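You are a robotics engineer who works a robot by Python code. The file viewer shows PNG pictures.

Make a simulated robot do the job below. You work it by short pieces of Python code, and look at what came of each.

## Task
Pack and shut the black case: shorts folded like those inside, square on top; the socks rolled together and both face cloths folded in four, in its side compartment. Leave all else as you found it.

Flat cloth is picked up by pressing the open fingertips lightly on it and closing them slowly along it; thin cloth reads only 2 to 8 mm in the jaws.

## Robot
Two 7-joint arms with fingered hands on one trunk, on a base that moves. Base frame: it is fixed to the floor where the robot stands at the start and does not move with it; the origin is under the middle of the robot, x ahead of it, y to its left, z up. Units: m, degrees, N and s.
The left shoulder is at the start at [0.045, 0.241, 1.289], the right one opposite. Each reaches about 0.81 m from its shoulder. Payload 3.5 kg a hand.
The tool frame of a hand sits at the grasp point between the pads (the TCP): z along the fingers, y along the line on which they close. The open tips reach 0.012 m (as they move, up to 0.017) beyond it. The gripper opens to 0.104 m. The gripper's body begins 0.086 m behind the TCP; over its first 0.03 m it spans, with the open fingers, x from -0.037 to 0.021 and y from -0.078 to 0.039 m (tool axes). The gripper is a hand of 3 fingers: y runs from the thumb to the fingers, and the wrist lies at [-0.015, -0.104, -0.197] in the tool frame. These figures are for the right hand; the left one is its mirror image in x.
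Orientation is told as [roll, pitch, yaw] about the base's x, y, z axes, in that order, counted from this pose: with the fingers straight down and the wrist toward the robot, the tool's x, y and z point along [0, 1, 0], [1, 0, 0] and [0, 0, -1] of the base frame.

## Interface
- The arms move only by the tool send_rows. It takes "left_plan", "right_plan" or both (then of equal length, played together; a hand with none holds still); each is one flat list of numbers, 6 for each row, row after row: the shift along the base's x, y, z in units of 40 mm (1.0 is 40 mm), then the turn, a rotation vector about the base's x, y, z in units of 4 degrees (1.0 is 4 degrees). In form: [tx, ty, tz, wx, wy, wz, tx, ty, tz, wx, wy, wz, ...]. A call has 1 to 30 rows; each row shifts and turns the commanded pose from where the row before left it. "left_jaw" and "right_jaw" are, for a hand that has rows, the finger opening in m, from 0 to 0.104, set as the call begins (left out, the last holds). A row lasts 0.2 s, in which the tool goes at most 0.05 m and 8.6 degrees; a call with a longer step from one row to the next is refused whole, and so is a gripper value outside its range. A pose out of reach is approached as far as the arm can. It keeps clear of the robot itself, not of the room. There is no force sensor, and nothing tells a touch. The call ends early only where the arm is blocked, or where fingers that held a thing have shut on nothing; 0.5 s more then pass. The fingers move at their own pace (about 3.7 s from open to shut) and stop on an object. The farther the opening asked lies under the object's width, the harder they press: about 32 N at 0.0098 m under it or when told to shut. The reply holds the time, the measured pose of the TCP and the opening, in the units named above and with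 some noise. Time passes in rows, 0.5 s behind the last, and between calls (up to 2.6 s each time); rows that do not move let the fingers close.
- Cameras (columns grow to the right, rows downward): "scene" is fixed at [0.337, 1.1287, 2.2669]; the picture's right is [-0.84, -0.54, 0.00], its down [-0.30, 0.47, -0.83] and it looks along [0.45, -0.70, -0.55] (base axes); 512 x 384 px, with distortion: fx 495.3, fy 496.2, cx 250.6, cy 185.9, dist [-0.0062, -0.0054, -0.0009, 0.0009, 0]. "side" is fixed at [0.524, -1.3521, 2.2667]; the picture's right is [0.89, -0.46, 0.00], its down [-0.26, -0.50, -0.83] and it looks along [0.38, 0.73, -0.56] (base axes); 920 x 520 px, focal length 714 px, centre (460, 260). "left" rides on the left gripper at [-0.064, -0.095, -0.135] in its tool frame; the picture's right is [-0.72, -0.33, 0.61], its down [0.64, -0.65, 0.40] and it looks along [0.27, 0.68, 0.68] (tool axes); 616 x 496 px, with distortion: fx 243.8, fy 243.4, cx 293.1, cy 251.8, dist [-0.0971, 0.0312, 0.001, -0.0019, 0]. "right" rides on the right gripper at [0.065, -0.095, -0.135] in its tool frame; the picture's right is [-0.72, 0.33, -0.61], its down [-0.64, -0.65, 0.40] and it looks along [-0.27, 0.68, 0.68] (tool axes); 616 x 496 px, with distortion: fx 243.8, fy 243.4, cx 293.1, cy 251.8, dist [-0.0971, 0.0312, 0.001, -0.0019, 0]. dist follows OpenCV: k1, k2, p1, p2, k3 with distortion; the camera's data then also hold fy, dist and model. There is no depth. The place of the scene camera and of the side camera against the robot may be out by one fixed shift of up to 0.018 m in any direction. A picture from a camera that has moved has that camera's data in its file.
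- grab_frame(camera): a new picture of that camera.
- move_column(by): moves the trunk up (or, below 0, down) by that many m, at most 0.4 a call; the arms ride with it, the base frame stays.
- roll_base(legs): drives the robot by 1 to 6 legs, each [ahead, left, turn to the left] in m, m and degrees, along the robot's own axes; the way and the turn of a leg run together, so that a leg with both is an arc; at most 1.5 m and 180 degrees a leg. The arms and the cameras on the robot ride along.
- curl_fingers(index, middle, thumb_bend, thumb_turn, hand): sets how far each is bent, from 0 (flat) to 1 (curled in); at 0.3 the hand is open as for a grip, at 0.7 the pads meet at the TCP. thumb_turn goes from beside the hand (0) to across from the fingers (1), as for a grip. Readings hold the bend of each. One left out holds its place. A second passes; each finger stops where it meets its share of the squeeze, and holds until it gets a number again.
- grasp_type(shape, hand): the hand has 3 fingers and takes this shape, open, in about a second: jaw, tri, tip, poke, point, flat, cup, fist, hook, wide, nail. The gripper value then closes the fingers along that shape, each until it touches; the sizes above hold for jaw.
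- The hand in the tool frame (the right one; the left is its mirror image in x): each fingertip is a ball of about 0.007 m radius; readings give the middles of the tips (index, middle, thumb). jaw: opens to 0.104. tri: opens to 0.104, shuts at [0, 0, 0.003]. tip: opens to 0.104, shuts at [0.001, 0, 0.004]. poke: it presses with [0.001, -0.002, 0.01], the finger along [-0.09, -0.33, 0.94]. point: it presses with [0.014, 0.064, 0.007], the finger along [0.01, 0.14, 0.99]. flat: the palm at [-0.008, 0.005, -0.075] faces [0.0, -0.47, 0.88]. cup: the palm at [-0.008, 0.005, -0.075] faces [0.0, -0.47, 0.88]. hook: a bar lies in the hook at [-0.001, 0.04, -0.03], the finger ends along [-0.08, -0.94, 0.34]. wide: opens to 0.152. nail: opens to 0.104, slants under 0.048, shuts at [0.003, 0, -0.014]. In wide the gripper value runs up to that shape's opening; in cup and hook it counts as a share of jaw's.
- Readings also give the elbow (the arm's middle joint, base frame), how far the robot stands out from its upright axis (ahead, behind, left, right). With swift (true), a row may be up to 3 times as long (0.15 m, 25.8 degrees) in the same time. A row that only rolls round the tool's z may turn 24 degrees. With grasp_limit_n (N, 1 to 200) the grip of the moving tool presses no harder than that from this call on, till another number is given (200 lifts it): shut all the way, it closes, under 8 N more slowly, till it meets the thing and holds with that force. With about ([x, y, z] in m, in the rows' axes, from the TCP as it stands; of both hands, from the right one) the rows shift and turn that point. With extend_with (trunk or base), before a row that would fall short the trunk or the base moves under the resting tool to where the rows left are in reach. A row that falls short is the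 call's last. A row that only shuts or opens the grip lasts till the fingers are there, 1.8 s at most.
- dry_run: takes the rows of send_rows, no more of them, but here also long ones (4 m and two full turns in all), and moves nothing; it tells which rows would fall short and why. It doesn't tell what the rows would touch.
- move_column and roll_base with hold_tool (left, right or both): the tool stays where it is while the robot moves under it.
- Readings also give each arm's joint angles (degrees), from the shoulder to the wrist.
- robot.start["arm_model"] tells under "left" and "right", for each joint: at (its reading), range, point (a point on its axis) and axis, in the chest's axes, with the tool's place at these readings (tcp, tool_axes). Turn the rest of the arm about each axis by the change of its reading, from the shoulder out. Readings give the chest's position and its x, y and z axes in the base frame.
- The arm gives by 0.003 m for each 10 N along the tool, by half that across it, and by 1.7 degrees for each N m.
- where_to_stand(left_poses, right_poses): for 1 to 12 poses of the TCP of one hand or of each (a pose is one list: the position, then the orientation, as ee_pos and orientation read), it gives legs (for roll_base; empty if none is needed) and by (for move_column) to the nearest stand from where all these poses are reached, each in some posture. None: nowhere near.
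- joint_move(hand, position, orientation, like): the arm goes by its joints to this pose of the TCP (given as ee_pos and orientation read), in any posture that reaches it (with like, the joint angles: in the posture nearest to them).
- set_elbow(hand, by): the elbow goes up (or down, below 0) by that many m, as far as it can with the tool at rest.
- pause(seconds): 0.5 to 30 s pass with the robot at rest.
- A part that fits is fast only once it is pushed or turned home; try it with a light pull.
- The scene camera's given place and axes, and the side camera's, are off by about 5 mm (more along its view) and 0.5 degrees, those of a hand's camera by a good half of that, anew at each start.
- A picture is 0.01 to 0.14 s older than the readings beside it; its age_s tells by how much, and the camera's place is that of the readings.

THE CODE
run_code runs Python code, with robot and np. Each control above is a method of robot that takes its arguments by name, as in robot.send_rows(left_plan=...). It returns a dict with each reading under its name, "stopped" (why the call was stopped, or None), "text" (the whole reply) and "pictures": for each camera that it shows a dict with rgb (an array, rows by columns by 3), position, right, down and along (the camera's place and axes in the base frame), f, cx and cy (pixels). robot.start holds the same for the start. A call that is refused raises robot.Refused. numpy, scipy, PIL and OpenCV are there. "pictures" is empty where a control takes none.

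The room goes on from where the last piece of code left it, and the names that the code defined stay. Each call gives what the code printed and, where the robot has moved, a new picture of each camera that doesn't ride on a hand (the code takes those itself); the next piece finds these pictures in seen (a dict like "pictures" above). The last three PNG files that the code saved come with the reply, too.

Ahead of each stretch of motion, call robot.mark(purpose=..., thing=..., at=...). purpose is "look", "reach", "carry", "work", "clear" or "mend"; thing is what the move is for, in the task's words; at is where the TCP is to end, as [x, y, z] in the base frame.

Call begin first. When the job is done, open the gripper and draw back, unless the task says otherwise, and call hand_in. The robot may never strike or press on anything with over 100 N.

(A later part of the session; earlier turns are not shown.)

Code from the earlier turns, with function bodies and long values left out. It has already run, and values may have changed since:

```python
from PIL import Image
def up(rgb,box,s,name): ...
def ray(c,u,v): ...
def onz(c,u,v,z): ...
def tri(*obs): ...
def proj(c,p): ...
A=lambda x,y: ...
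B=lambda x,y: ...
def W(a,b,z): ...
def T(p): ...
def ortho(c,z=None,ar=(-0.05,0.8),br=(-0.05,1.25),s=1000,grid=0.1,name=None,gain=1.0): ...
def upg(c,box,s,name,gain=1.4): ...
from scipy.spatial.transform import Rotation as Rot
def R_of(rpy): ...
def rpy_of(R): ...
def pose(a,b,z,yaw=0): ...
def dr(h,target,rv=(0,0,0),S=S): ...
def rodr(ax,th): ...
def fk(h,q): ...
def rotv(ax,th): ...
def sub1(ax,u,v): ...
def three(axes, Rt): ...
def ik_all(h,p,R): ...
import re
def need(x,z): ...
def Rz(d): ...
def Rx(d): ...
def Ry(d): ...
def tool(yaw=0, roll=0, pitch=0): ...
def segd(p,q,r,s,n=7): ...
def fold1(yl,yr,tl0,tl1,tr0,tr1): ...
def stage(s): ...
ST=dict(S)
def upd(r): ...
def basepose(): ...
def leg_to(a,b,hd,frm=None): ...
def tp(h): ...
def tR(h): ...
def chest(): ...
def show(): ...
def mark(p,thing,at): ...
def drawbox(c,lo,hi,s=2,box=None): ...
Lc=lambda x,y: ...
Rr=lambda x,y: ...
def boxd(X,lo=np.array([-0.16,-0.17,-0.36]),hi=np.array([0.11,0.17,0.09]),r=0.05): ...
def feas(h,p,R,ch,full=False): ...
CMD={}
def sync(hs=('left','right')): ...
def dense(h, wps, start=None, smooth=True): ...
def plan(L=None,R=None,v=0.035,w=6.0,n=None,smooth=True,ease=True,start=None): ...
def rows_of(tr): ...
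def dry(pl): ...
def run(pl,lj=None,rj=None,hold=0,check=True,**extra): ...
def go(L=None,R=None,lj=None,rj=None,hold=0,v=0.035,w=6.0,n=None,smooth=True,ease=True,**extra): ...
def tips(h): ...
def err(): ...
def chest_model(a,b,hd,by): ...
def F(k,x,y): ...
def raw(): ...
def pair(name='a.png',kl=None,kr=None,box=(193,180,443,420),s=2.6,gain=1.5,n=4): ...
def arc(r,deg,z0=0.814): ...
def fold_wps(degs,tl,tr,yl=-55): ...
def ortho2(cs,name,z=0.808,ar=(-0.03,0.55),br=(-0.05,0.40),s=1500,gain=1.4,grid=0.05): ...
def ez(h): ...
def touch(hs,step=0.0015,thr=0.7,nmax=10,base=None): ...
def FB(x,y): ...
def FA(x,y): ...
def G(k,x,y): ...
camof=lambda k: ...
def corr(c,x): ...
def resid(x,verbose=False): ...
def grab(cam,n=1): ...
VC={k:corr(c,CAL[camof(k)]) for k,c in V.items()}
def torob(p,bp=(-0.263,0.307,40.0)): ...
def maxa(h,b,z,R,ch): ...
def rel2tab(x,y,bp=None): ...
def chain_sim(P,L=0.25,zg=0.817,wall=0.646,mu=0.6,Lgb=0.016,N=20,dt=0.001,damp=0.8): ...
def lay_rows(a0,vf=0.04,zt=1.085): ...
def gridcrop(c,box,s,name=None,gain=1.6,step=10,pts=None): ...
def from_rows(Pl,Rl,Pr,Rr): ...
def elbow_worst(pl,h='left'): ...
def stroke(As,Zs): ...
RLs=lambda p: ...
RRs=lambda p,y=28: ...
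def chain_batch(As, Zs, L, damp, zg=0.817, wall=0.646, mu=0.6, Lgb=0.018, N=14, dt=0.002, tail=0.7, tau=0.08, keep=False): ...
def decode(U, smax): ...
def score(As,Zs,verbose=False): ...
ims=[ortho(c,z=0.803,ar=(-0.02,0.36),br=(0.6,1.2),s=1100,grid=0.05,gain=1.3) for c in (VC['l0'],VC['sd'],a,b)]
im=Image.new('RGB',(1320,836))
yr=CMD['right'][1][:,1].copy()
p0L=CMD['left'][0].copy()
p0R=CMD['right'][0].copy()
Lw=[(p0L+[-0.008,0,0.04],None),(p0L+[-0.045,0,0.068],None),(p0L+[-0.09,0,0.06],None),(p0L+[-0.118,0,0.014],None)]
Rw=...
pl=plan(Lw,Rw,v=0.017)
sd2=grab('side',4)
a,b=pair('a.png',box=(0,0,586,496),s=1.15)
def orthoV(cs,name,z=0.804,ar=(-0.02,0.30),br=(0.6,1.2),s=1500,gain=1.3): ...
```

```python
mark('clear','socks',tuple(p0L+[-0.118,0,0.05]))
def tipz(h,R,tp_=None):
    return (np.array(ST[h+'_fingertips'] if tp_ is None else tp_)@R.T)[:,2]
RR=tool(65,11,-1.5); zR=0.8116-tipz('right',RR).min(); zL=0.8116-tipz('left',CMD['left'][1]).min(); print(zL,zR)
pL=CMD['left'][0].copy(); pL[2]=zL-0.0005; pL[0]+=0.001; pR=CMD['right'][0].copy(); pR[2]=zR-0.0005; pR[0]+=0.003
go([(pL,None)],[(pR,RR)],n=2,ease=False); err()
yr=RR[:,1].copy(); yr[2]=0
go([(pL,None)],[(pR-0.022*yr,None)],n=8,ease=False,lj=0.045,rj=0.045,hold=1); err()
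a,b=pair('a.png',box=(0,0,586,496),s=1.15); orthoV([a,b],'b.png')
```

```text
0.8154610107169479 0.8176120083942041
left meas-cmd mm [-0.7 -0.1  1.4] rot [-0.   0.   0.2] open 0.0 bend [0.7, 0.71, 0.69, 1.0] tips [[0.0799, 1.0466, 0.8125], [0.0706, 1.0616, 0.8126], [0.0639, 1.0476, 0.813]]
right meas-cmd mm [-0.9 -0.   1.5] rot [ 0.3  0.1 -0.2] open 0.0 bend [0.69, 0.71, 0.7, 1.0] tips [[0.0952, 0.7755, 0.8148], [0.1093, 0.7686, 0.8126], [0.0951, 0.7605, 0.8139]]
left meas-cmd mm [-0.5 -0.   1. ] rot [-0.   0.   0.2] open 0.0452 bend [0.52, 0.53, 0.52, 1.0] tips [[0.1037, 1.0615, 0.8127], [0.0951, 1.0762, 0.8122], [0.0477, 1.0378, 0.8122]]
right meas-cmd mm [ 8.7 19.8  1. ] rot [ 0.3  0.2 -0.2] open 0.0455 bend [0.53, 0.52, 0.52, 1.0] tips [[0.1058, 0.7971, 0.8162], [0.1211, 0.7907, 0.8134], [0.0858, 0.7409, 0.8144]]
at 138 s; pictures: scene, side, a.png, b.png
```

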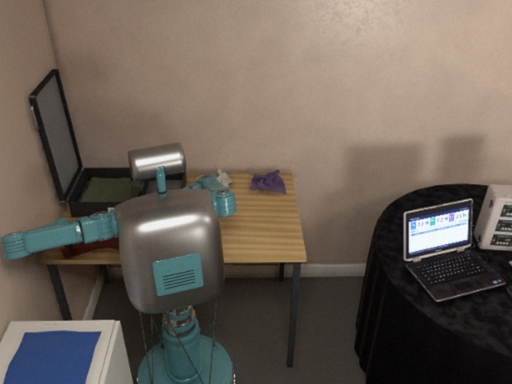

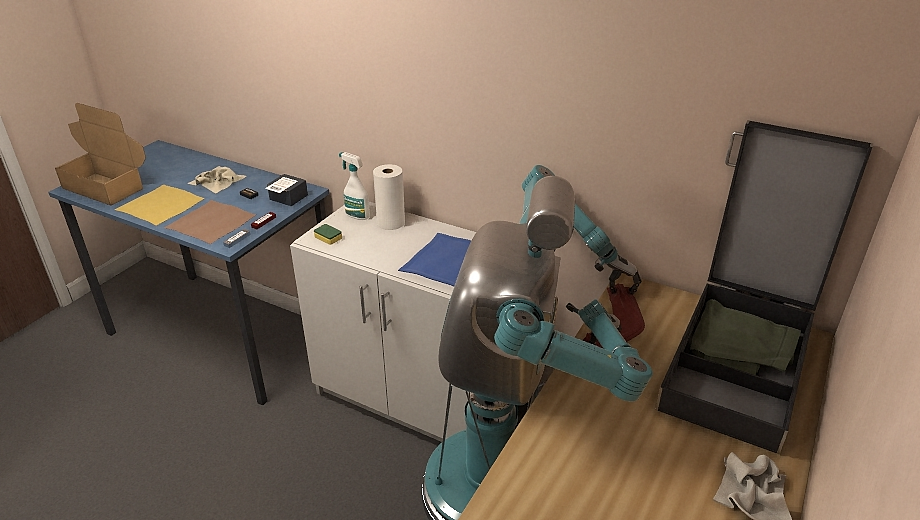

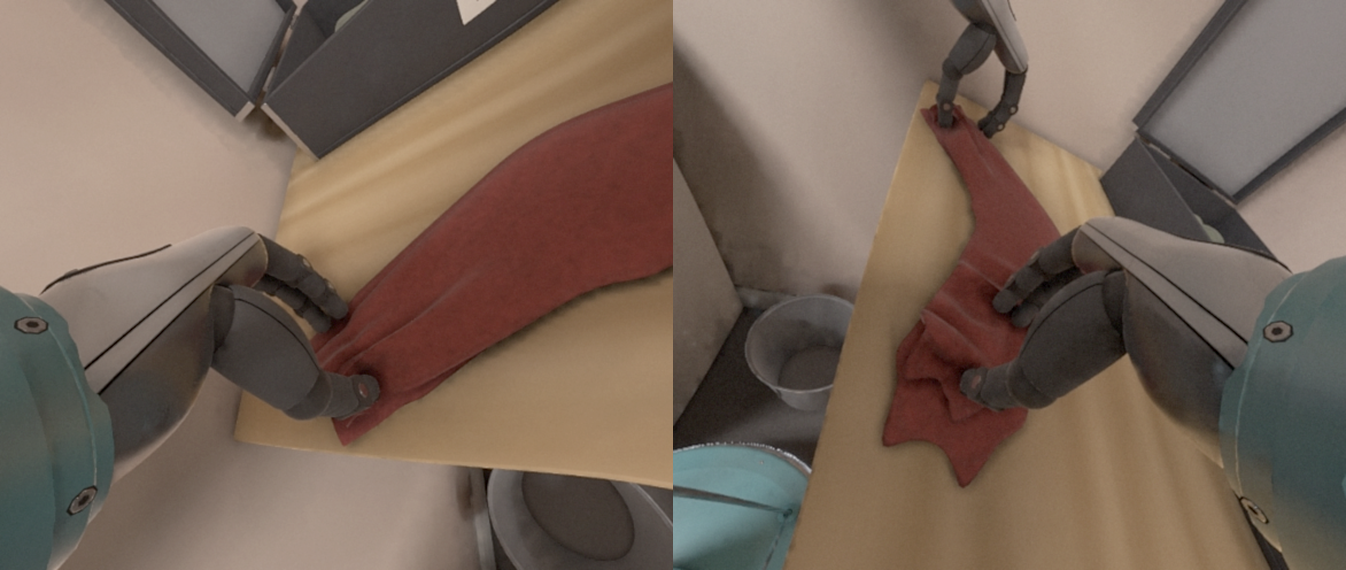

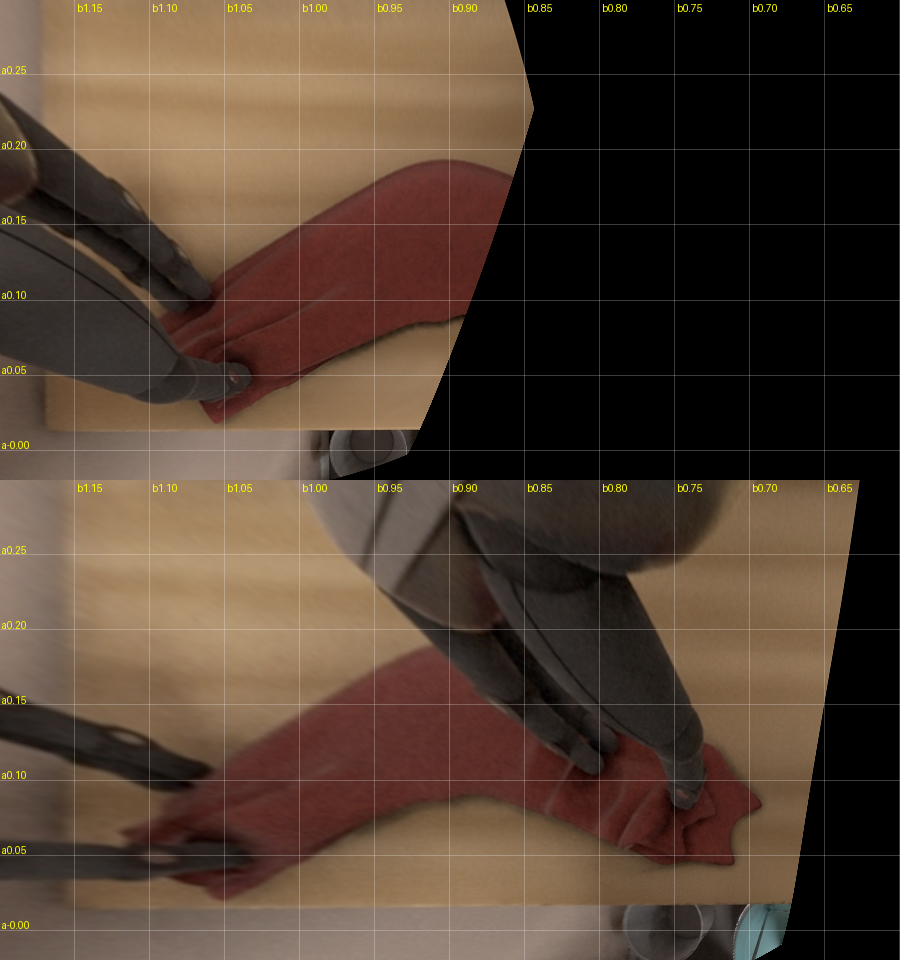

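```python
print(ST['text']); show(); print(CMD['right'][0])
```

```text
clock: 137.8
left_ee_pos: [1.9318, 0.1207, 0.816]
left_orientation: [0.0, -1.0, -27.9]
left_opening: 0.0452
left_shape: jaw
left_bend: [0.52, 0.53, 0.52, 1.0]
left_fingertips: [[-0.0059, 0.0301, 0.0038], [0.0111, 0.0297, 0.0043], [0.0007, -0.0304, 0.0033]]
left_joint angles: [78.5, 102.0, -96.6, 137.9, 30.6, -48.4, 73.3]
left_elbow: [1.769, 0.428, 1.129]
right_ee_pos: [1.7071, -0.0543, 0.8181]
right_orientation: [11.3, -1.7, 7.4]
right_opening: 0.0455
right_shape: jaw
right_bend: [0.53, 0.52, 0.52, 1.0]
right_fingertips: [[0.006, 0.0287, 0.004], [-0.0108, 0.0294, 0.0035], [0.0, -0.0307, 0.0028]]
right_joint angles: [84.7, 6.7, -100.6, 121.1, -146.1, 67.2, -99.2]
right_elbow: [1.515, -0.386, 1.024]
left joints allow a turn about the tool's z of: [20.0, -110.0]
right joints allow a turn about the tool's z of: [20.0, -40.0]
trunk travel left (down, up): [-0.215, 0.539]
robot x, y, heading: [1.3826, 0.0472, -39.5]
stands out: [0.45, 0.24, 0.61, 0.32]
chest position: [1.4354, 0.0008, 1.1219]
chest axes: [[0.7556, -0.6222, -0.2046], [0.6357, 0.772, 0.0], [0.1579, -0.13, 0.9789]]
t 137.8 base [-0.162  0.551 17.608] chest [-0.0944  0.57    1.1219] pitch 11.8 travel [-0.215, 0.539]
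left [0.0745 1.052  0.816 ] rpy [ 0.  -1.  29.2] open 0.0452 bend [0.52, 0.53, 0.52, 1.0] q [78.5, 102.0, -96.6, 137.9, 30.6, -48.4, 73.3] elbow [-0.2719  1.0821  1.129 ]
right [0.0994 0.7682 0.8181] rpy [11.3 -1.7 64.5] open 0.0455 bend [0.53, 0.52, 0.52, 1.0] q [84.7, 6.7, -100.6, 121.1, -146.1, 67.2, -99.2] elbow [0.2737 0.4268 1.024 ]
[0.0907 0.7484 0.8171]
at 138 s; pictures: none, as the robot has not moved
```

```python
def aim(h):
    r=robot.dry_run(**{h+'_plan':[0,0,0,0,0,0]}); k=[k for k in r if 'fingertips' in k][0]
    return (np.array([T(p) for p in r[k]])-tips(h)).mean(0), r['text'].split('\n')[0]
print(aim('right'),aim('left'))
# reach of right hand for the flips, socks dragged right by 0.25 and back by 0.05
for bp in [(-0.22,0.30,35),(-0.22,0.25,45),(-0.22,0.2,50),(-0.22,0.35,40)]:
    ch=chest_model(*bp,-0.17); o=[]
    for (a_,b_,y) in [(0.095,0.74,65),(0.14,0.47,65),(0.17,0.55,65),(0.20,0.65,90),(0.15,0.78,117)]:
        o.append([int(feas('right',[a_,b_,0.83],tool(y,0,p),ch)[0]) for p in(-40,0,50)])
    print(bp,o)
```

```text
(array([ 0.0003, -0.0002, -0.0004]), 'every row is in reach') (array([-0.    , -0.0009, -0.0004]), 'every row is in reach')
(-0.22, 0.3, 35) [[23, 13, -1], [2, 4, 35], [14, 23, 24], [43, 40, -1], [22, -1, -1]]
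(-0.22, 0.25, 45) [[27, 18, -1], [2, 5, 36], [15, 23, 30], [42, 47, -1], [29, -1, -1]]
(-0.22, 0.2, 50) [[26, 16, -1], [5, 10, 34], [19, 29, 28], [47, 46, -1], [23, -1, -1]]
(-0.22, 0.35, 40) [[33, 28, -1], [-1, -1, 31], [4, 8, 33], [29, 37, 18], [43, 28, -1]]
at 138 s; pictures: scene, side
```

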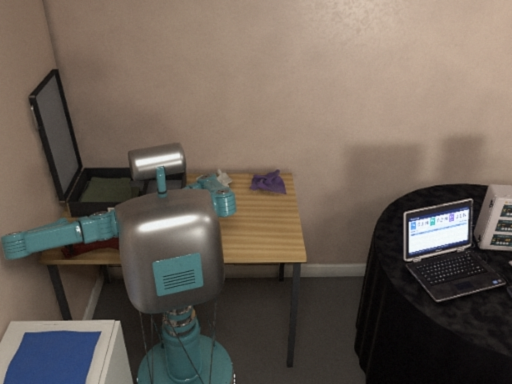

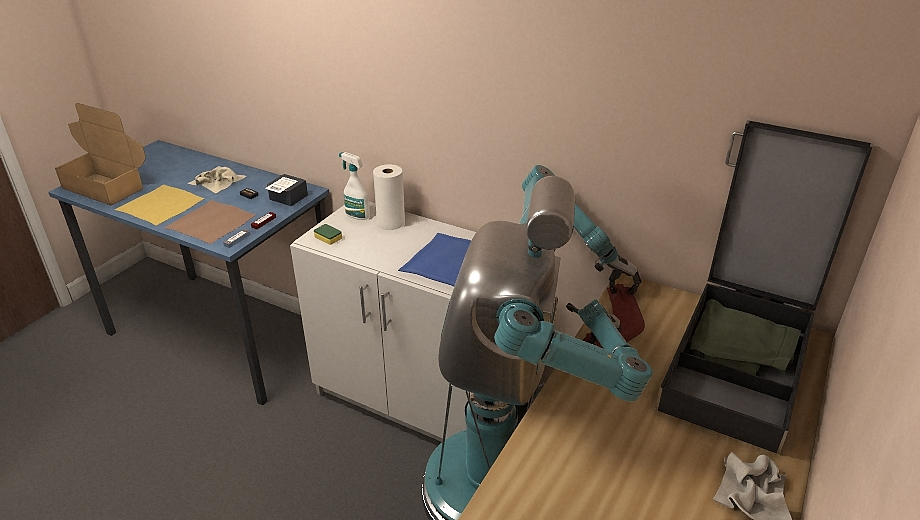

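```python
_run=run
def run(pl,lj=None,rj=None,hold=0,check=True,**extra):
    r=_run(pl,lj,rj,hold,check,**extra)
    for h in pl:
        e=tp(h)-CMD[h][0]; ang=np.degrees(Rot.from_matrix(tR(h)@CMD[h][1].T).magnitude())
        if np.linalg.norm(e)>0.006 or ang>2.5:
            d,_=aim(h); print('!!',h,'off by',(e*1000).round(1),round(ang,1),'aim-meas',(d*1000).round(1)); CMD[h]=(tp(h)+d,tR(h))
    return r
sync(['right'])
def ikcont(h,poses,ch,q0=None):
    # best min joint margin of a posture family that varies slowly
    best=None
    for p,R in poses:
        res=feas(h,p,R,ch,True)
        if res is None: return -1
        res=res[(res[:,5]>-25) if h=='right' else (res[:,5]<25)] if q0 is None else res
        if len(res)==0: return -2
        if best is None: best=res[:,7]
        else:
            D=np.abs(res[:,None,:7]-prev[None,:,:7]).max(2); best=np.minimum(res[:,7],np.where(D<45,best[None,:],-1).max(1))
        prev=res
    return best.max()
ch=chest_model(0,0,0,-0.17); out=[]
for x in (0.35,0.42,0.5,0.58):
  for y in (-0.3,-0.2,-0.1,0.0,0.1):
    for yw in (-30,0,25,50,75):
        u=np.array([np.cos(np.radians(yw)),np.sin(np.radians(yw)),0])
        m1=ikcont('right',[(np.array([x,y,z])+s*u,tool(yw,0,p)) for s,z,p in((-0.04,0.815,-35),(-0.03,0.84,-15),(0,0.86,10),(0.03,0.85,35),(0.05,0.835,55))],ch)
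        out.append((round(m1),x,y,yw))
print(sorted(out)[::-1][:25])
```

```text
[(29, 0.58, -0.3, 75), (18, 0.58, -0.2, 75), (14, 0.5, -0.3, 75), (10, 0.5, -0.1, 75), (10, 0.5, -0.2, 75), (6, 0.5, -0.1, -30), (5, 0.5, -0.3, 50), (5, 0.35, 0.0, 75), (3, 0.42, -0.1, 50), (2, 0.42, -0.3, 75), (1, 0.5, -0.2, -30), (-1, 0.58, 0.1, 75), (-1, 0.58, 0.1, 50), (-1, 0.58, 0.1, 25), (-1, 0.58, 0.1, 0), (-1, 0.58, 0.1, -30), (-1, 0.58, 0.0, 75), (-1, 0.58, 0.0, 50), (-1, 0.58, 0.0, 25), (-1, 0.58, 0.0, 0), (-1, 0.58, 0.0, -30), (-1, 0.58, -0.1, 75), (-1, 0.58, -0.1, 50), (-1, 0.58, -0.1, 25), (-1, 0.58, -0.1, 0)]
at 138 s; pictures: none, as the robot has not moved
```

```python
for by in (-0.17,-0.08,0.0):
  ch=chest_model(0,0,0,by); out=[]
  for x in (0.35,0.42,0.5,0.58):
    for y in (-0.3,-0.2,-0.1,0.0,0.1):
      for yw in (0,25,50,70,90,110):
        u=np.array([np.cos(np.radians(yw)),np.sin(np.radians(yw)),0])
        m1=ikcont('right',[(np.array([x,y,z])+s*u,tool(yw,0,p)) for s,z,p in((-0.04,0.815,-35),(-0.03,0.84,-15),(0,0.86,10),(0.03,0.85,30),(0.05,0.835,50))],ch,q0=1)
        out.append((round(m1),x,y,yw))
  print(by,sorted(out)[::-1][:16])
```

```text
-0.17 [(33, 0.5, -0.2, 90), (31, 0.58, -0.3, 70), (31, 0.5, -0.2, 70), (31, 0.5, -0.3, 70), (31, 0.5, -0.3, 50), (28, 0.58, -0.2, 90), (28, 0.42, -0.1, 110), (26, 0.42, -0.1, 90), (25, 0.5, -0.1, 110), (25, 0.42, -0.2, 90), (25, 0.42, -0.3, 90), (25, 0.42, -0.3, 70), (24, 0.5, -0.2, 50), (24, 0.42, -0.2, 110), (23, 0.5, -0.1, 90), (21, 0.58, -0.2, 70)]
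-0.08 [(35, 0.42, -0.3, 70), (35, 0.42, -0.3, 50), (34, 0.5, -0.3, 70), (34, 0.42, -0.2, 90), (34, 0.42, -0.2, 70), (30, 0.5, -0.3, 50), (27, 0.5, -0.2, 70), (27, 0.42, -0.1, 110), (27, 0.42, -0.2, 50), (27, 0.35, -0.1, 110), (27, 0.35, -0.1, 90), (25, 0.35, -0.2, 90), (25, 0.35, -0.3, 90), (25, 0.35, -0.3, 70), (24, 0.42, -0.1, 90), (24, 0.35, -0.2, 110)]
0.0 [(41, 0.42, -0.3, 50), (36, 0.42, -0.3, 25), (36, 0.35, -0.3, 70), (35, 0.42, -0.2, 70), (35, 0.35, -0.2, 90), (34, 0.42, -0.3, 70), (33, 0.42, -0.2, 50), (31, 0.35, -0.2, 70), (31, 0.35, -0.3, 50), (29, 0.42, -0.2, 90), (27, 0.35, -0.1, 110), (26, 0.35, -0.1, 50), (26, 0.35, -0.2, 50), (25, 0.35, -0.1, 90), (25, 0.35, -0.1, 70), (25, 0.35, -0.3, 25)]
at 138 s; pictures: none, as the robot has not moved
```

```python
p=CMD['right'][0]
for sh in (0.01,0.022,0.035):
  for y,rl in ((65,11),(65,20),(80,10),(90,5)):
    q=p+[0,0,0.0]-sh*np.array([np.cos(np.radians(65)),np.sin(np.radians(65)),0])
    print(sh,y,rl,re.sub(r'; with extend_with[^)]*','',dry(plan(None,[(q,tool(y,rl,-1.5))],n=6))))
```

```text
0.01 65 11 every row is in reach
0.01 65 20 every row is in reach
0.01 80 10 right hand would fall short: row 3, 4 (row 3: the arm would meet the robot's body; short by 0.002 m and 3.0 degrees; the last pose is in reach with the trunk moved by 0.05 m)
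0.01 90 5 right hand would fall short: row 2, 3, 4, 5 (row 2: the arm would meet the robot's body; short by 0.002 m and 5.0 degrees; another posture of the arm reaches the last pose)
0.022 65 11 right hand would fall short: row 2, 3, 4, 5 (row 2: the arm would meet the robot's body; short by 0.004 m and 0.0 degrees; the last pose is in reach with the trunk moved by 0.05 m)
0.022 65 20 right hand would fall short: row 2, 3, 4, 5 (row 2: the arm would meet the robot's body; short by 0.004 m and 2.0 degrees; the last pose is in reach with the trunk moved by 0.05 m)
0.022 80 10 right hand would fall short: row 2, 3, 4, 5 (row 2: the arm would meet the robot's body; short by 0.004 m and 3.0 degrees; the last pose is in reach with the trunk moved by 0.05 m)
0.022 90 5 right hand would fall short: row 2, 3, 4, 5 (row 2: the arm would meet the robot's body; short by 0.004 m and 5.0 degrees; the last pose is in reach with the trunk moved by 0.05 m)
0.035 65 11 right hand would fall short: row 1, 2, 3, 4, 5, 6 (row 1: the arm would meet the robot's body; short by 0.003 m and 0.0 degrees; the last pose is in reach with the trunk moved by 0.1 m)
0.035 65 20 right hand would fall short: row 1, 2, 3, 4, 5, 6 (row 1: the arm would meet the robot's body; short by 0.003 m and 1.0 degrees; the last pose is in reach with the trunk moved by 0.05 m)
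0.035 80 10 right hand would fall short: row 1, 2, 3, 4, 5, 6 (row 1: the arm would meet the robot's body; short by 0.003 m and 1.0 degrees; the last pose is in reach with the trunk moved by 0.05 m)
0.035 90 5 right hand would fall short: row 1, 2, 3, 4, 5, 6 (row 1: the arm would meet the robot's body; short by 0.003 m and 2.0 degrees; the last pose is in reach with the trunk moved by 0.05 m)
at 138 s; pictures: scene, side
```

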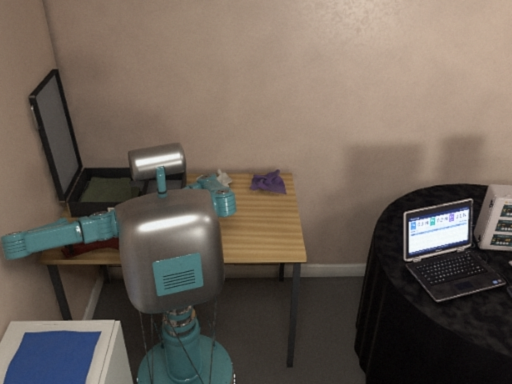

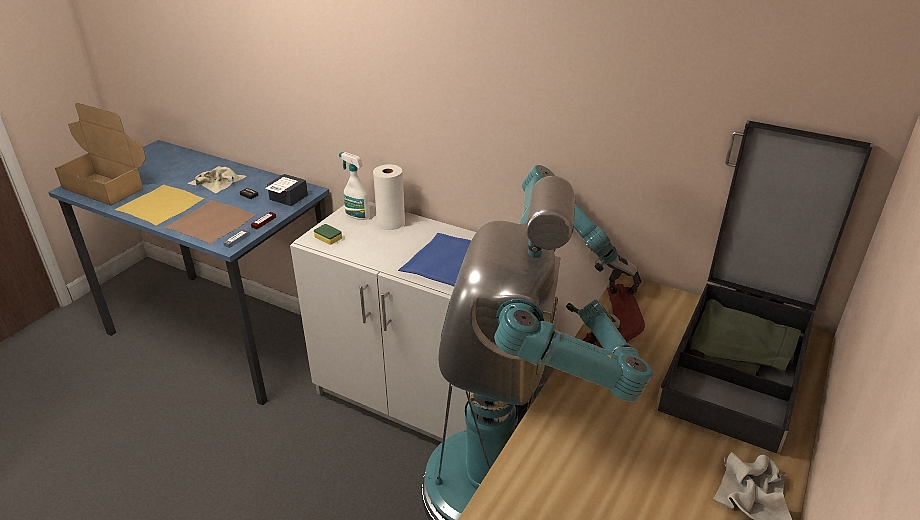

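```python
_dry=dry
def dry(pl):
    t=_dry(pl)
    if 'short' not in t:
        n=len(next(iter(pl.values()))[0])
        if n>4:
            idx=np.unique(np.linspace(0,n-1,max(3,n//3+1)).round().astype(int)); t=_dry({h:(p[idx],r[idx]) for h,(p,r) in pl.items()})
            if 'short' in t: t='(coarse) '+t
    return re.sub(r'; with extend_with[^)]*','',t)
mark('reach','socks',(0.088,0.742,0.814))
r=upd(robot.move_column(by=0.07)); sync(); show()
a,b=pair('a.png',box=(0,0,586,496),s=1.15); orthoV([a,b],'b.png')
pl=plan([((0.13,0.95,0.98),tool(10,0,-10)),((0.18,0.88,1.02),tool(0,0,-10))],[((0.088,0.745,0.83),tool(65,3,-1)),((0.088,0.745,0.818),None)],v=[0.03,0.022]); print(dry(pl),elbow_worst(pl))
```

```text
t 139.2 base [-0.162  0.551 17.608] chest [-0.1171  0.5628  1.1941] pitch 7.9 travel [-0.285, 0.469]
left [0.0744 1.0524 0.8851] rpy [-0.1 -0.9 29.2] open 0.0452 bend [0.52, 0.53, 0.52, 1.0] q [43.7, 98.2, -66.5, 133.7, 30.8, -46.7, 77.7] elbow [-0.2634  1.0861  1.212 ]
right [0.0999 0.7675 0.8867] rpy [11.2 -1.5 64.5] open 0.0452 bend [0.53, 0.53, 0.52, 1.0] q [84.3, 7.6, -102.7, 117.3, -143.7, 61.2, -99.8] elbow [0.2563 0.4166 1.114 ]
left hand would fall short: row 5, 6, 7 (row 5: joint 4 at its end (1 is at the shoulder); short by 0.025 m and 4.0 degrees; another posture of the arm reaches the last pose)
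right hand would fall short: row 5, 6 (row 5: the arm would meet the robot's body; short by 0.005 m and 1.0 degrees; another posture of the arm reaches the last pose) [1.088 1.087 1.087 1.087 1.088   nan   nan   nan   nan   nan   nan   nan 1.1  ]
at 139 s; pictures: scene, side, a.png, b.png
```

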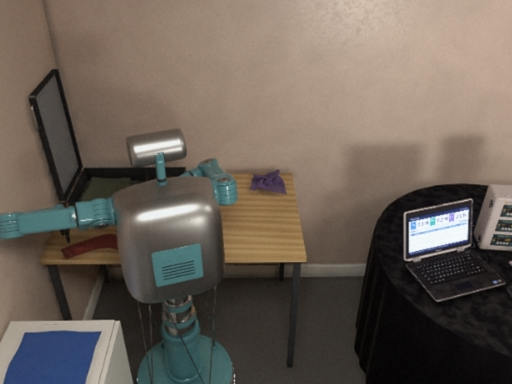

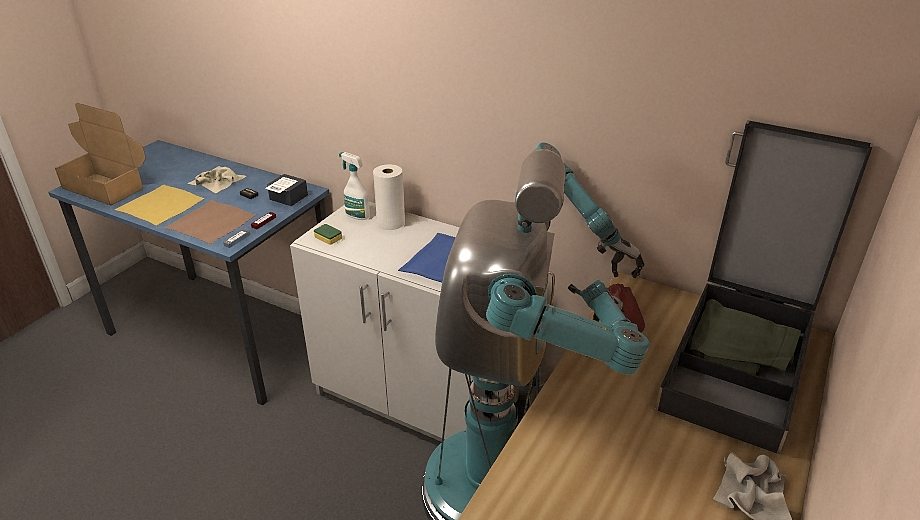

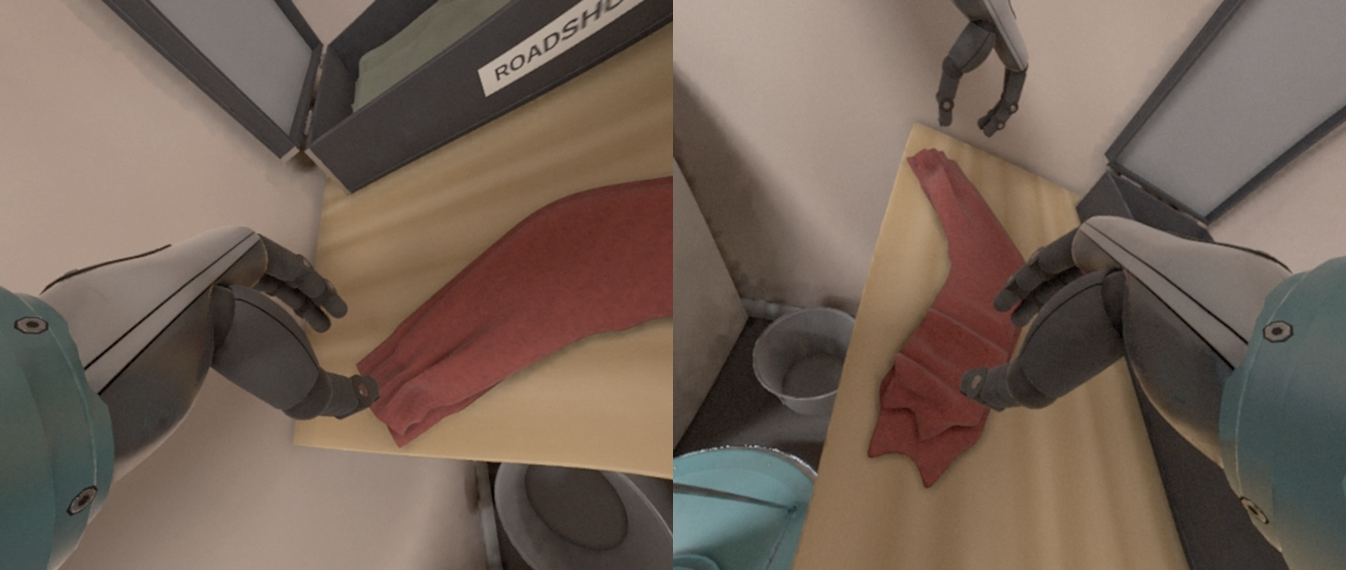

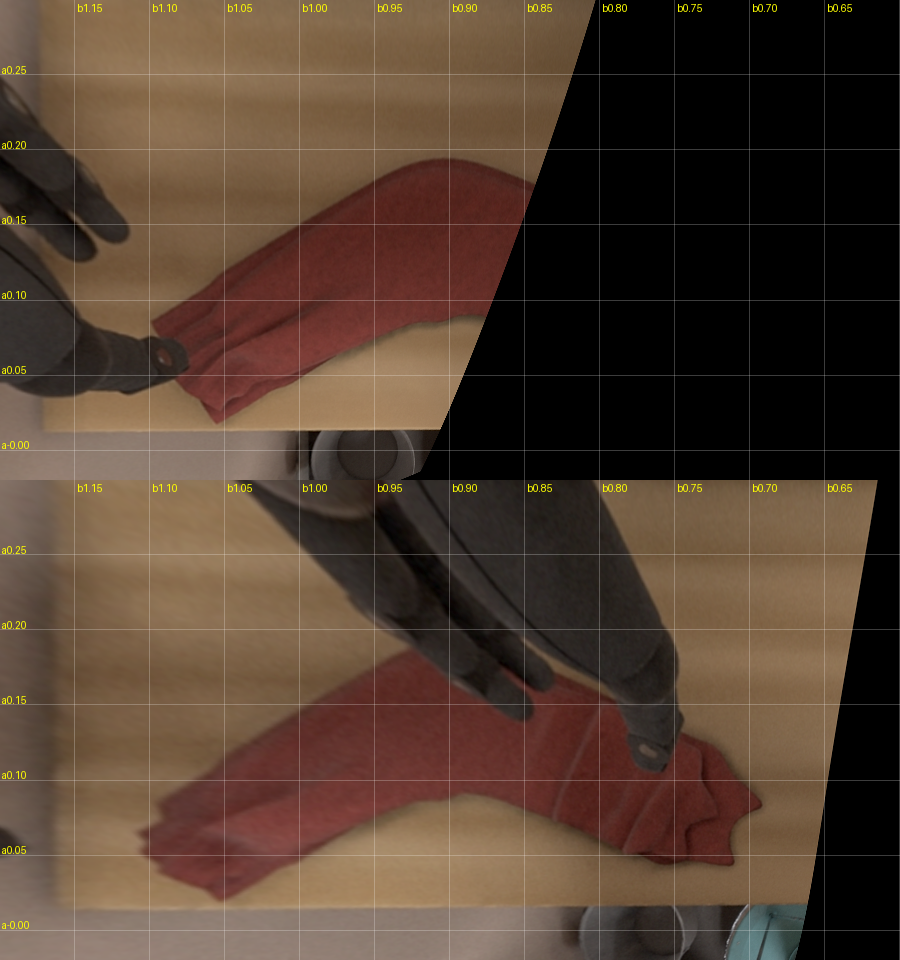

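```python
def chest_model(a,b,hd,by):
    pit=np.interp(-by,[0,0.096,0.169,0.25,0.35],[4,7.9,11.8,17,25])
    Rch=Rz(hd)@Ry(pit); return np.array([a,b,1.2903+by])+Rz(hd)@np.array([0.36*np.sin(np.radians(pit)),0,0]),Rch
pl=plan([((0.16,1.0,0.94),tool(20,0,-5)),((0.27,0.92,1.02),tool(10,0,-10))],[((0.094,0.757,0.83),tool(65,5,-1.5)),((0.094,0.757,0.8175),None)],v=[0.03,0.025]); print(dry(pl),elbow_worst(pl))
run(pl,rj=0.036); err(); touch(['right'],step=0.0015,thr=1.1)
yr=CMD['right'][1][:,1].copy(); yr[2]=0
go(None,[(CMD['right'][0]+0.012*yr-[0,0,0.0004],None)],n=6,ease=False,rj=0.0,hold=2); err()
a,b=pair('a.png',box=(0,0,586,496),s=1.15)
```

```text
every row is in reach [1.088 1.089 1.092 1.095 1.098 1.099 1.101 1.101 1.1   1.099 1.096 1.093 1.09  1.088]
left meas-cmd mm [-0.2 -0.6  1.1] rot [ 0.1  0.1 -0.3] open 0.0452 bend [0.52, 0.53, 0.52, 1.0] tips [[0.3007, 0.9187, 1.0225], [0.2975, 0.9354, 1.022], [0.2407, 0.9151, 1.0126]]
right meas-cmd mm [-0.3  0.3  1.5] rot [-0.1 -0.1  0.2] open 0.0366 bend [0.56, 0.56, 0.57, 1.0] tips [[0.0981, 0.7828, 0.8166], [0.114, 0.7759, 0.8156], [0.083, 0.7338, 0.8145]]
  right cmd 0.816 give -0.4 lowtip [0.8146 0.8137 0.8127]
  right cmd 0.8145 give 0.1 lowtip [0.8137 0.8127 0.8116]
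  right cmd 0.813 give 1.0 lowtip [0.8131 0.8113 0.811 ]
  right cmd 0.8115 give 2.4 lowtip [0.813  0.8112 0.8109]
left meas-cmd mm [-0.2 -0.4  1. ] rot [ 0.1  0.  -0.3] open 0.0452 bend [0.52, 0.53, 0.52, 1.0] tips [[0.3007, 0.9189, 1.0225], [0.2975, 0.9356, 1.0219], [0.2408, 0.9153, 1.0125]]
right meas-cmd mm [-0.2  1.5  4.5] rot [ 0.1 -0.1  0.2] open 0.0 bend [0.7, 0.7, 0.67, 1.0] tips [[0.0941, 0.7763, 0.8123], [0.1108, 0.7693, 0.8104], [0.0929, 0.7562, 0.8128]]
at 147 s; pictures: scene, side, a.png
```

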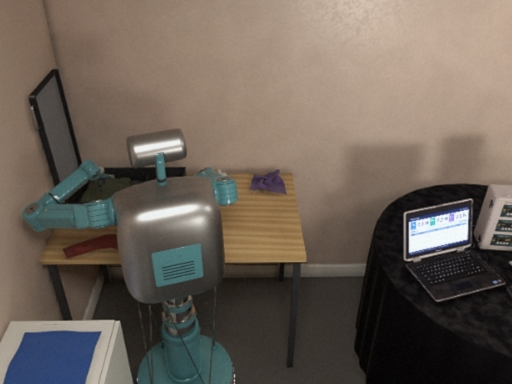

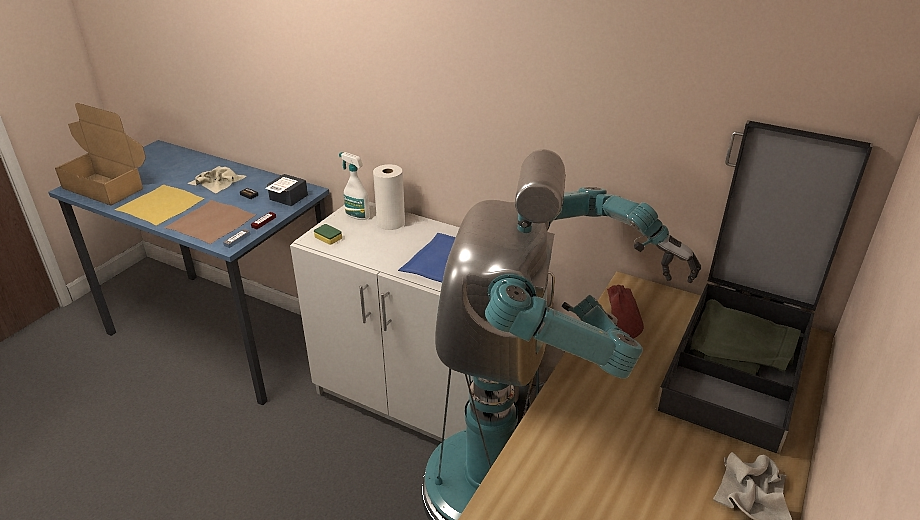

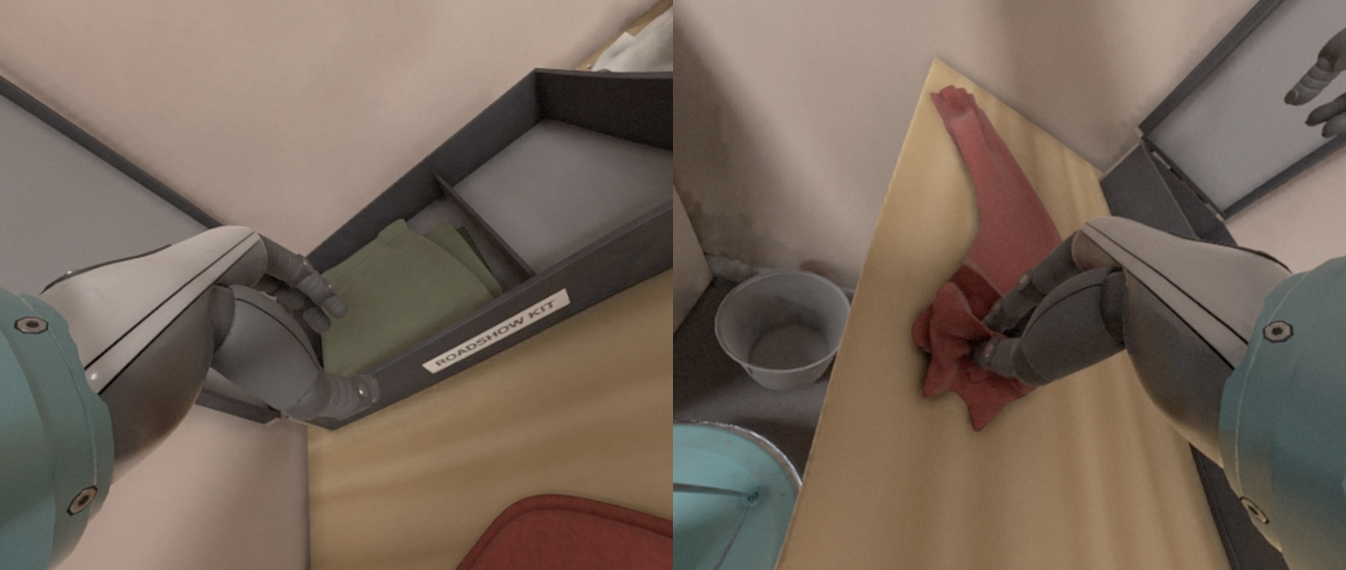

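```python
mark('carry','socks',(0.27,0.22,0.835))
Rw=[((0.115,0.755,0.835),tool(66,4,-6)),((0.20,0.63,0.838),tool(75,0,-12)),((0.30,0.46,0.838),tool(85,0,-15))]
pl=plan(None,Rw,v=0.025); print(dry(pl)); run(pl); show()
sd2=grab('side',4); a,b=pair('a.png',box=(0,0,586,496),s=1.15); orthoV([sd2,b],'b.png',ar=(0,0.45),br=(0.3,1.1),s=1100)
```

```text
right hand would fall short: row 18, 19 (row 18: joint 3, 5 at its end (1 is at the shoulder); short by 0.008 m and 0.0 degrees; another posture of the arm reaches the last pose)
NOT RUN: right hand would fall short: row 18, 19 (row 18: joint 3, 5 at its end (1 is at the shoulder); short by 0.008 m and 0.0 degrees; another posture of the arm reaches the last pose)
Traceback (most recent call last):
  File "code76", line 4, in <module>
    pl=plan(None,Rw,v=0.025); print(dry(pl)); run(pl); show()
                                              ~~~^^^^
  File "code71", line 4, in run
    r=_run(pl,lj,rj,hold,check,**extra)
  File "code19", line 40, in run
    if 'short' in t: print('NOT RUN:',t); raise RuntimeError('reach')
                                          ^^^^^^^^^^^^^^^^^^^^^^^^^^^
RuntimeError: reach
at 147 s; pictures: scene, side
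```

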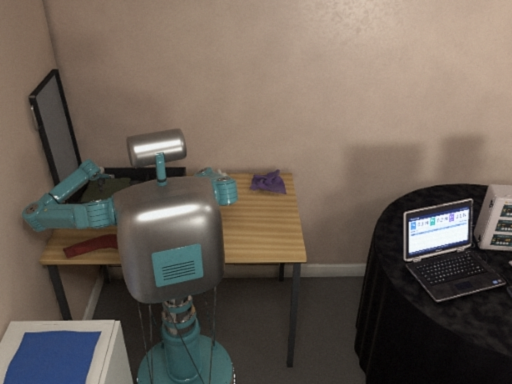

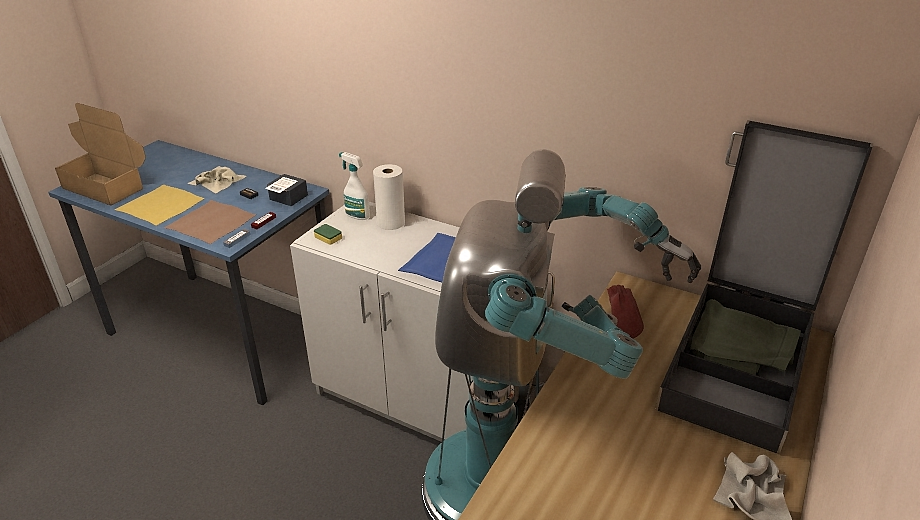

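```python
def fam(h,p,R,ch,sgn):
    res=feas(h,p,R,ch,True)
    if res is None: return None
    res=res[res[:,5]*sgn>0]
    if len(res)==0: return None
    return res[np.argmax(res[:,7])]
def pr(h,p,R,ch):
    return ' | '.join('--' if x is None else 'm%2d '%x[7]+str(x[:7].round().astype(int).tolist()) for x in(fam(h,p,R,ch,1),fam(h,p,R,ch,-1)))
ch=chest(); print(ST['right_joint angles'])
for p,R in [((0.20,0.63,0.838),tool(75,0,-12)),((0.30,0.46,0.838),tool(85,0,-15)),((0.30,0.46,0.838),tool(85,0,0)),((0.30,0.46,0.838),tool(100,0,0))]: print(p,pr('right',p,R,ch))
ch=chest_model(-0.15,0.40,0,-0.096)
for spot in((0.30,0.17),(0.30,0.27)):
  for yw in (70,90,115):
    u=np.array([np.cos(np.radians(yw)),np.sin(np.radians(yw)),0])
    for s,z,p in((-0.04,0.815,-35),(0,0.86,10),(0.05,0.835,50)): print(spot,yw,p,pr('right',np.array([*spot,z])+s*u,tool(yw,0,p),ch))
```

```text
[77.8, 3.0, -110.3, 109.6, -154.4, 61.7, -99.2]
(0.2, 0.63, 0.838) m15 [6, 11, -24, 127, -149, 76, 156] | m16 [95, 35, -129, 127, 0, -37, 86]
(0.3, 0.46, 0.838) m33 [78, 72, -104, 110, -51, 22, 109] | m33 [78, 72, -104, 110, 129, -22, -71]
(0.3, 0.46, 0.838) m30 [18, 40, -14, 113, -112, 80, 141] | m30 [92, 65, -114, 113, 94, -29, -29]
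(0.3, 0.46, 0.838) m37 [89, 63, -110, 107, -69, 38, 124] | m37 [89, 63, -110, 107, 111, -38, -56]
(0.3, 0.17) 70 -35 m60 [48, 67, -78, 84, -8, 48, 57] | m46 [11, 43, -7, 84, 117, -68, -90]
(0.3, 0.17) 70 10 m26 [36, 41, -27, 106, -114, 88, 146] | m37 [90, 58, -103, 106, 93, -48, -27]
(0.3, 0.17) 70 50 m 8 [64, 19, -67, 79, -127, 106, 162] | m34 [93, 19, -113, 79, 88, -78, -9]
(0.3, 0.17) 90 -35 m41 [70, 53, -103, 59, -7, 74, 54] | m30 [39, 46, -39, 59, 130, -85, -106]
(0.3, 0.17) 90 10 m44 [89, 55, -100, 100, -76, 55, 127] | m44 [89, 55, -100, 100, 104, -55, -53]
(0.3, 0.17) 90 50 m15 [71, 24, -81, 91, -120, 100, 155] | m35 [93, 22, -112, 91, 80, -79, -17]
(0.3, 0.17) 115 -35 -- | --
(0.3, 0.17) 115 10 m47 [88, 50, -99, 93, -70, 67, 100] | m47 [88, 50, -99, 93, 110, -67, -80]
(0.3, 0.17) 115 50 m25 [84, 29, -102, 106, -115, 87, 147] | m34 [92, 27, -112, 106, 70, -79, -30]
(0.3, 0.27) 70 -35 m48 [59, 61, -93, 95, 1, 29, 51] | m48 [14, 43, -24, 95, 114, -49, -83]
(0.3, 0.27) 70 10 m18 [38, 24, -31, 107, -127, 94, 154] | m37 [94, 43, -109, 107, 84, -44, -6]
(0.3, 0.27) 70 50 m 7 [66, 2, -67, 65, -132, 106, 164] | m27 [86, 4, -102, 65, 83, -86, -7]
(0.3, 0.27) 90 -35 m57 [61, 50, -87, 74, -20, 58, 65] | m41 [33, 39, -34, 74, 120, -74, -94]
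(0.3, 0.27) 90 10 m30 [56, 36, -55, 100, -105, 81, 141] | m43 [88, 42, -99, 100, 96, -53, -36]
(0.3, 0.27) 90 50 m13 [70, 6, -80, 77, -123, 102, 158] | m28 [88, 5, -106, 77, 81, -84, -15]
(0.3, 0.27) 115 -35 m20 [77, 22, -124, 30, 2, 95, 48] | m17 [67, 24, -81, 30, 144, -98, -121]
(0.3, 0.27) 115 10 m49 [87, 37, -97, 92, -74, 64, 114] | m49 [87, 37, -97, 92, 106, -64, -66]
(0.3, 0.27) 115 50 m21 [81, 11, -98, 93, -114, 91, 151] | m31 [91, 9, -111, 93, 76, -80, -26]
at 147 s; pictures: none, as the robot has not moved
```

```python
ch=chest_model(-0.24,0.33,0,-0.096)
for spot in((0.19,0.45),(0.19,0.55)):
  for yw in (-115,-90,-63):
    u=np.array([np.cos(np.radians(yw)),np.sin(np.radians(yw)),0])
    for s,z,p in((0.04,0.815,45),(0,0.86,5),(-0.05,0.835,-38)): print(spot,yw,p,pr('left',np.array([*spot,z])+s*u,tool(yw,0,p),ch))
mark('carry','socks',(0.18,0.42,0.835))
Rw=[((0.115,0.76,0.833),tool(66,4,-4)),((0.215,0.725,0.836),tool(78,0,-8))]
pl=plan(None,Rw,v=0.025); print(dry(pl)); run(pl); show()
r=upd(robot.roll_base(legs=[leg_to(-0.24,0.33,0)])); sync(); show()
sd2=grab('side',4); a,b=pair('a.png',box=(0,0,586,496),s=1.15); orthoV([sd2,b],'b.png',ar=(0,0.4),br=(0.25,1.0),s=1250)
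```

```text
(0.19, 0.45) -115 45 m23 [73, 15, -92, 96, -119, 92, 148] | m35 [88, 12, -109, 96, 73, -78, -26]
(0.19, 0.45) -115 5 m48 [81, 39, -90, 96, -75, 65, 114] | m48 [81, 39, -90, 96, 105, -65, -66]
(0.19, 0.45) -115 -38 m24 [79, 30, -117, 44, -3, 90, 51] | m19 [62, 31, -72, 44, 141, -96, -115]
(0.19, 0.45) -90 45 m12 [62, 10, -73, 85, -129, 102, 158] | m33 [85, 10, -104, 85, 77, -80, -12]
(0.19, 0.45) -90 5 m31 [48, 36, -47, 105, -106, 81, 141] | m38 [56, 40, -59, 105, 79, -73, -37]
(0.19, 0.45) -90 -38 m57 [57, 55, -81, 81, -21, 57, 66] | m40 [27, 40, -28, 81, 120, -75, -92]
(0.19, 0.45) -63 45 m 4 [55, 4, -54, 74, -143, 109, 167] | m32 [86, 10, -104, 74, 83, -80, 4]
(0.19, 0.45) -63 5 m17 [27, 16, -20, 115, -137, 97, 154] | m28 [35, 31, -35, 115, 53, -84, -14]
(0.19, 0.45) -63 -38 m35 [-1, 16, 9, 108, -93, 71, 107] | m35 [-1, 16, 9, 108, 87, -71, -73]
(0.19, 0.55) -115 45 m27 [78, 32, -98, 108, -117, 85, 145] | m36 [87, 31, -109, 108, 68, -77, -32]
(0.19, 0.55) -115 5 m47 [84, 52, -94, 95, -68, 67, 99] | m47 [84, 52, -94, 95, 112, -67, -81]
(0.19, 0.55) -115 -38 -- | --
(0.19, 0.55) -90 45 m17 [64, 28, -76, 97, -123, 97, 155] | m38 [88, 27, -109, 97, 76, -76, -16]
(0.19, 0.55) -90 5 m39 [51, 53, -52, 104, -91, 73, 128] | m39 [51, 53, -52, 104, 89, -73, -52]
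(0.19, 0.55) -90 -38 m42 [70, 58, -103, 67, -5, 73, 53] | m30 [33, 49, -34, 67, 133, -84, -104]
(0.19, 0.55) -63 45 m 7 [54, 21, -55, 85, -134, 107, 165] | m39 [89, 26, -108, 85, 83, -76, -1]
(0.19, 0.55) -63 5 m23 [24, 34, -14, 114, -120, 90, 149] | m29 [27, 42, -21, 114, 65, -83, -27]
(0.19, 0.55) -63 -38 m46 [-3, 38, 7, 97, -68, 65, 96] | m46 [-3, 38, 7, 97, 112, -65, -84]
every row is in reach
t 148.6 base [-0.162  0.551 17.608] chest [-0.1174  0.5626  1.1941] pitch 7.9 travel [-0.285, 0.469]
left [0.2701 0.9195 1.021 ] rpy [  0.1 -10.    9.7] open 0.0452 bend [0.52, 0.53, 0.52, 1.0] q [67.9, 55.4, -52.7, 123.9, 45.3, -79.1, 51.1] elbow [-0.0779  1.0746  1.111 ]
right [0.2153 0.7255 0.8372] rpy [ 0.  -7.8 78. ] open 0.0 bend [0.7, 0.71, 0.68, 1.0] q [89.9, 20.0, -115.6, 109.0, -151.3, 35.0, -116.3] elbow [0.2725 0.3513 1.138 ]
t 150.8 base [-0.241  0.326  0.008] chest [-0.1905  0.3251  1.194 ] pitch 7.9 travel [-0.288, 0.466]
left [0.2868 0.548  1.0209] rpy [  0.1 -10.   -7.9] open 0.0452 bend [0.52, 0.53, 0.52, 1.0] q [67.9, 55.4, -52.7, 123.9, 45.3, -79.2, 51.1] elbow [0.0019 0.8003 1.111 ]
right [0.1754 0.3796 0.8372] rpy [ 0.  -7.7 60.4] open 0.0 bend [0.7, 0.71, 0.68, 1.0] q [89.9, 19.9, -115.6, 109.1, -151.3, 35.1, -116.2] elbow [0.1172 0.0063 1.138 ]
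at 151 s; pictures: scene, side, a.png, b.png
```

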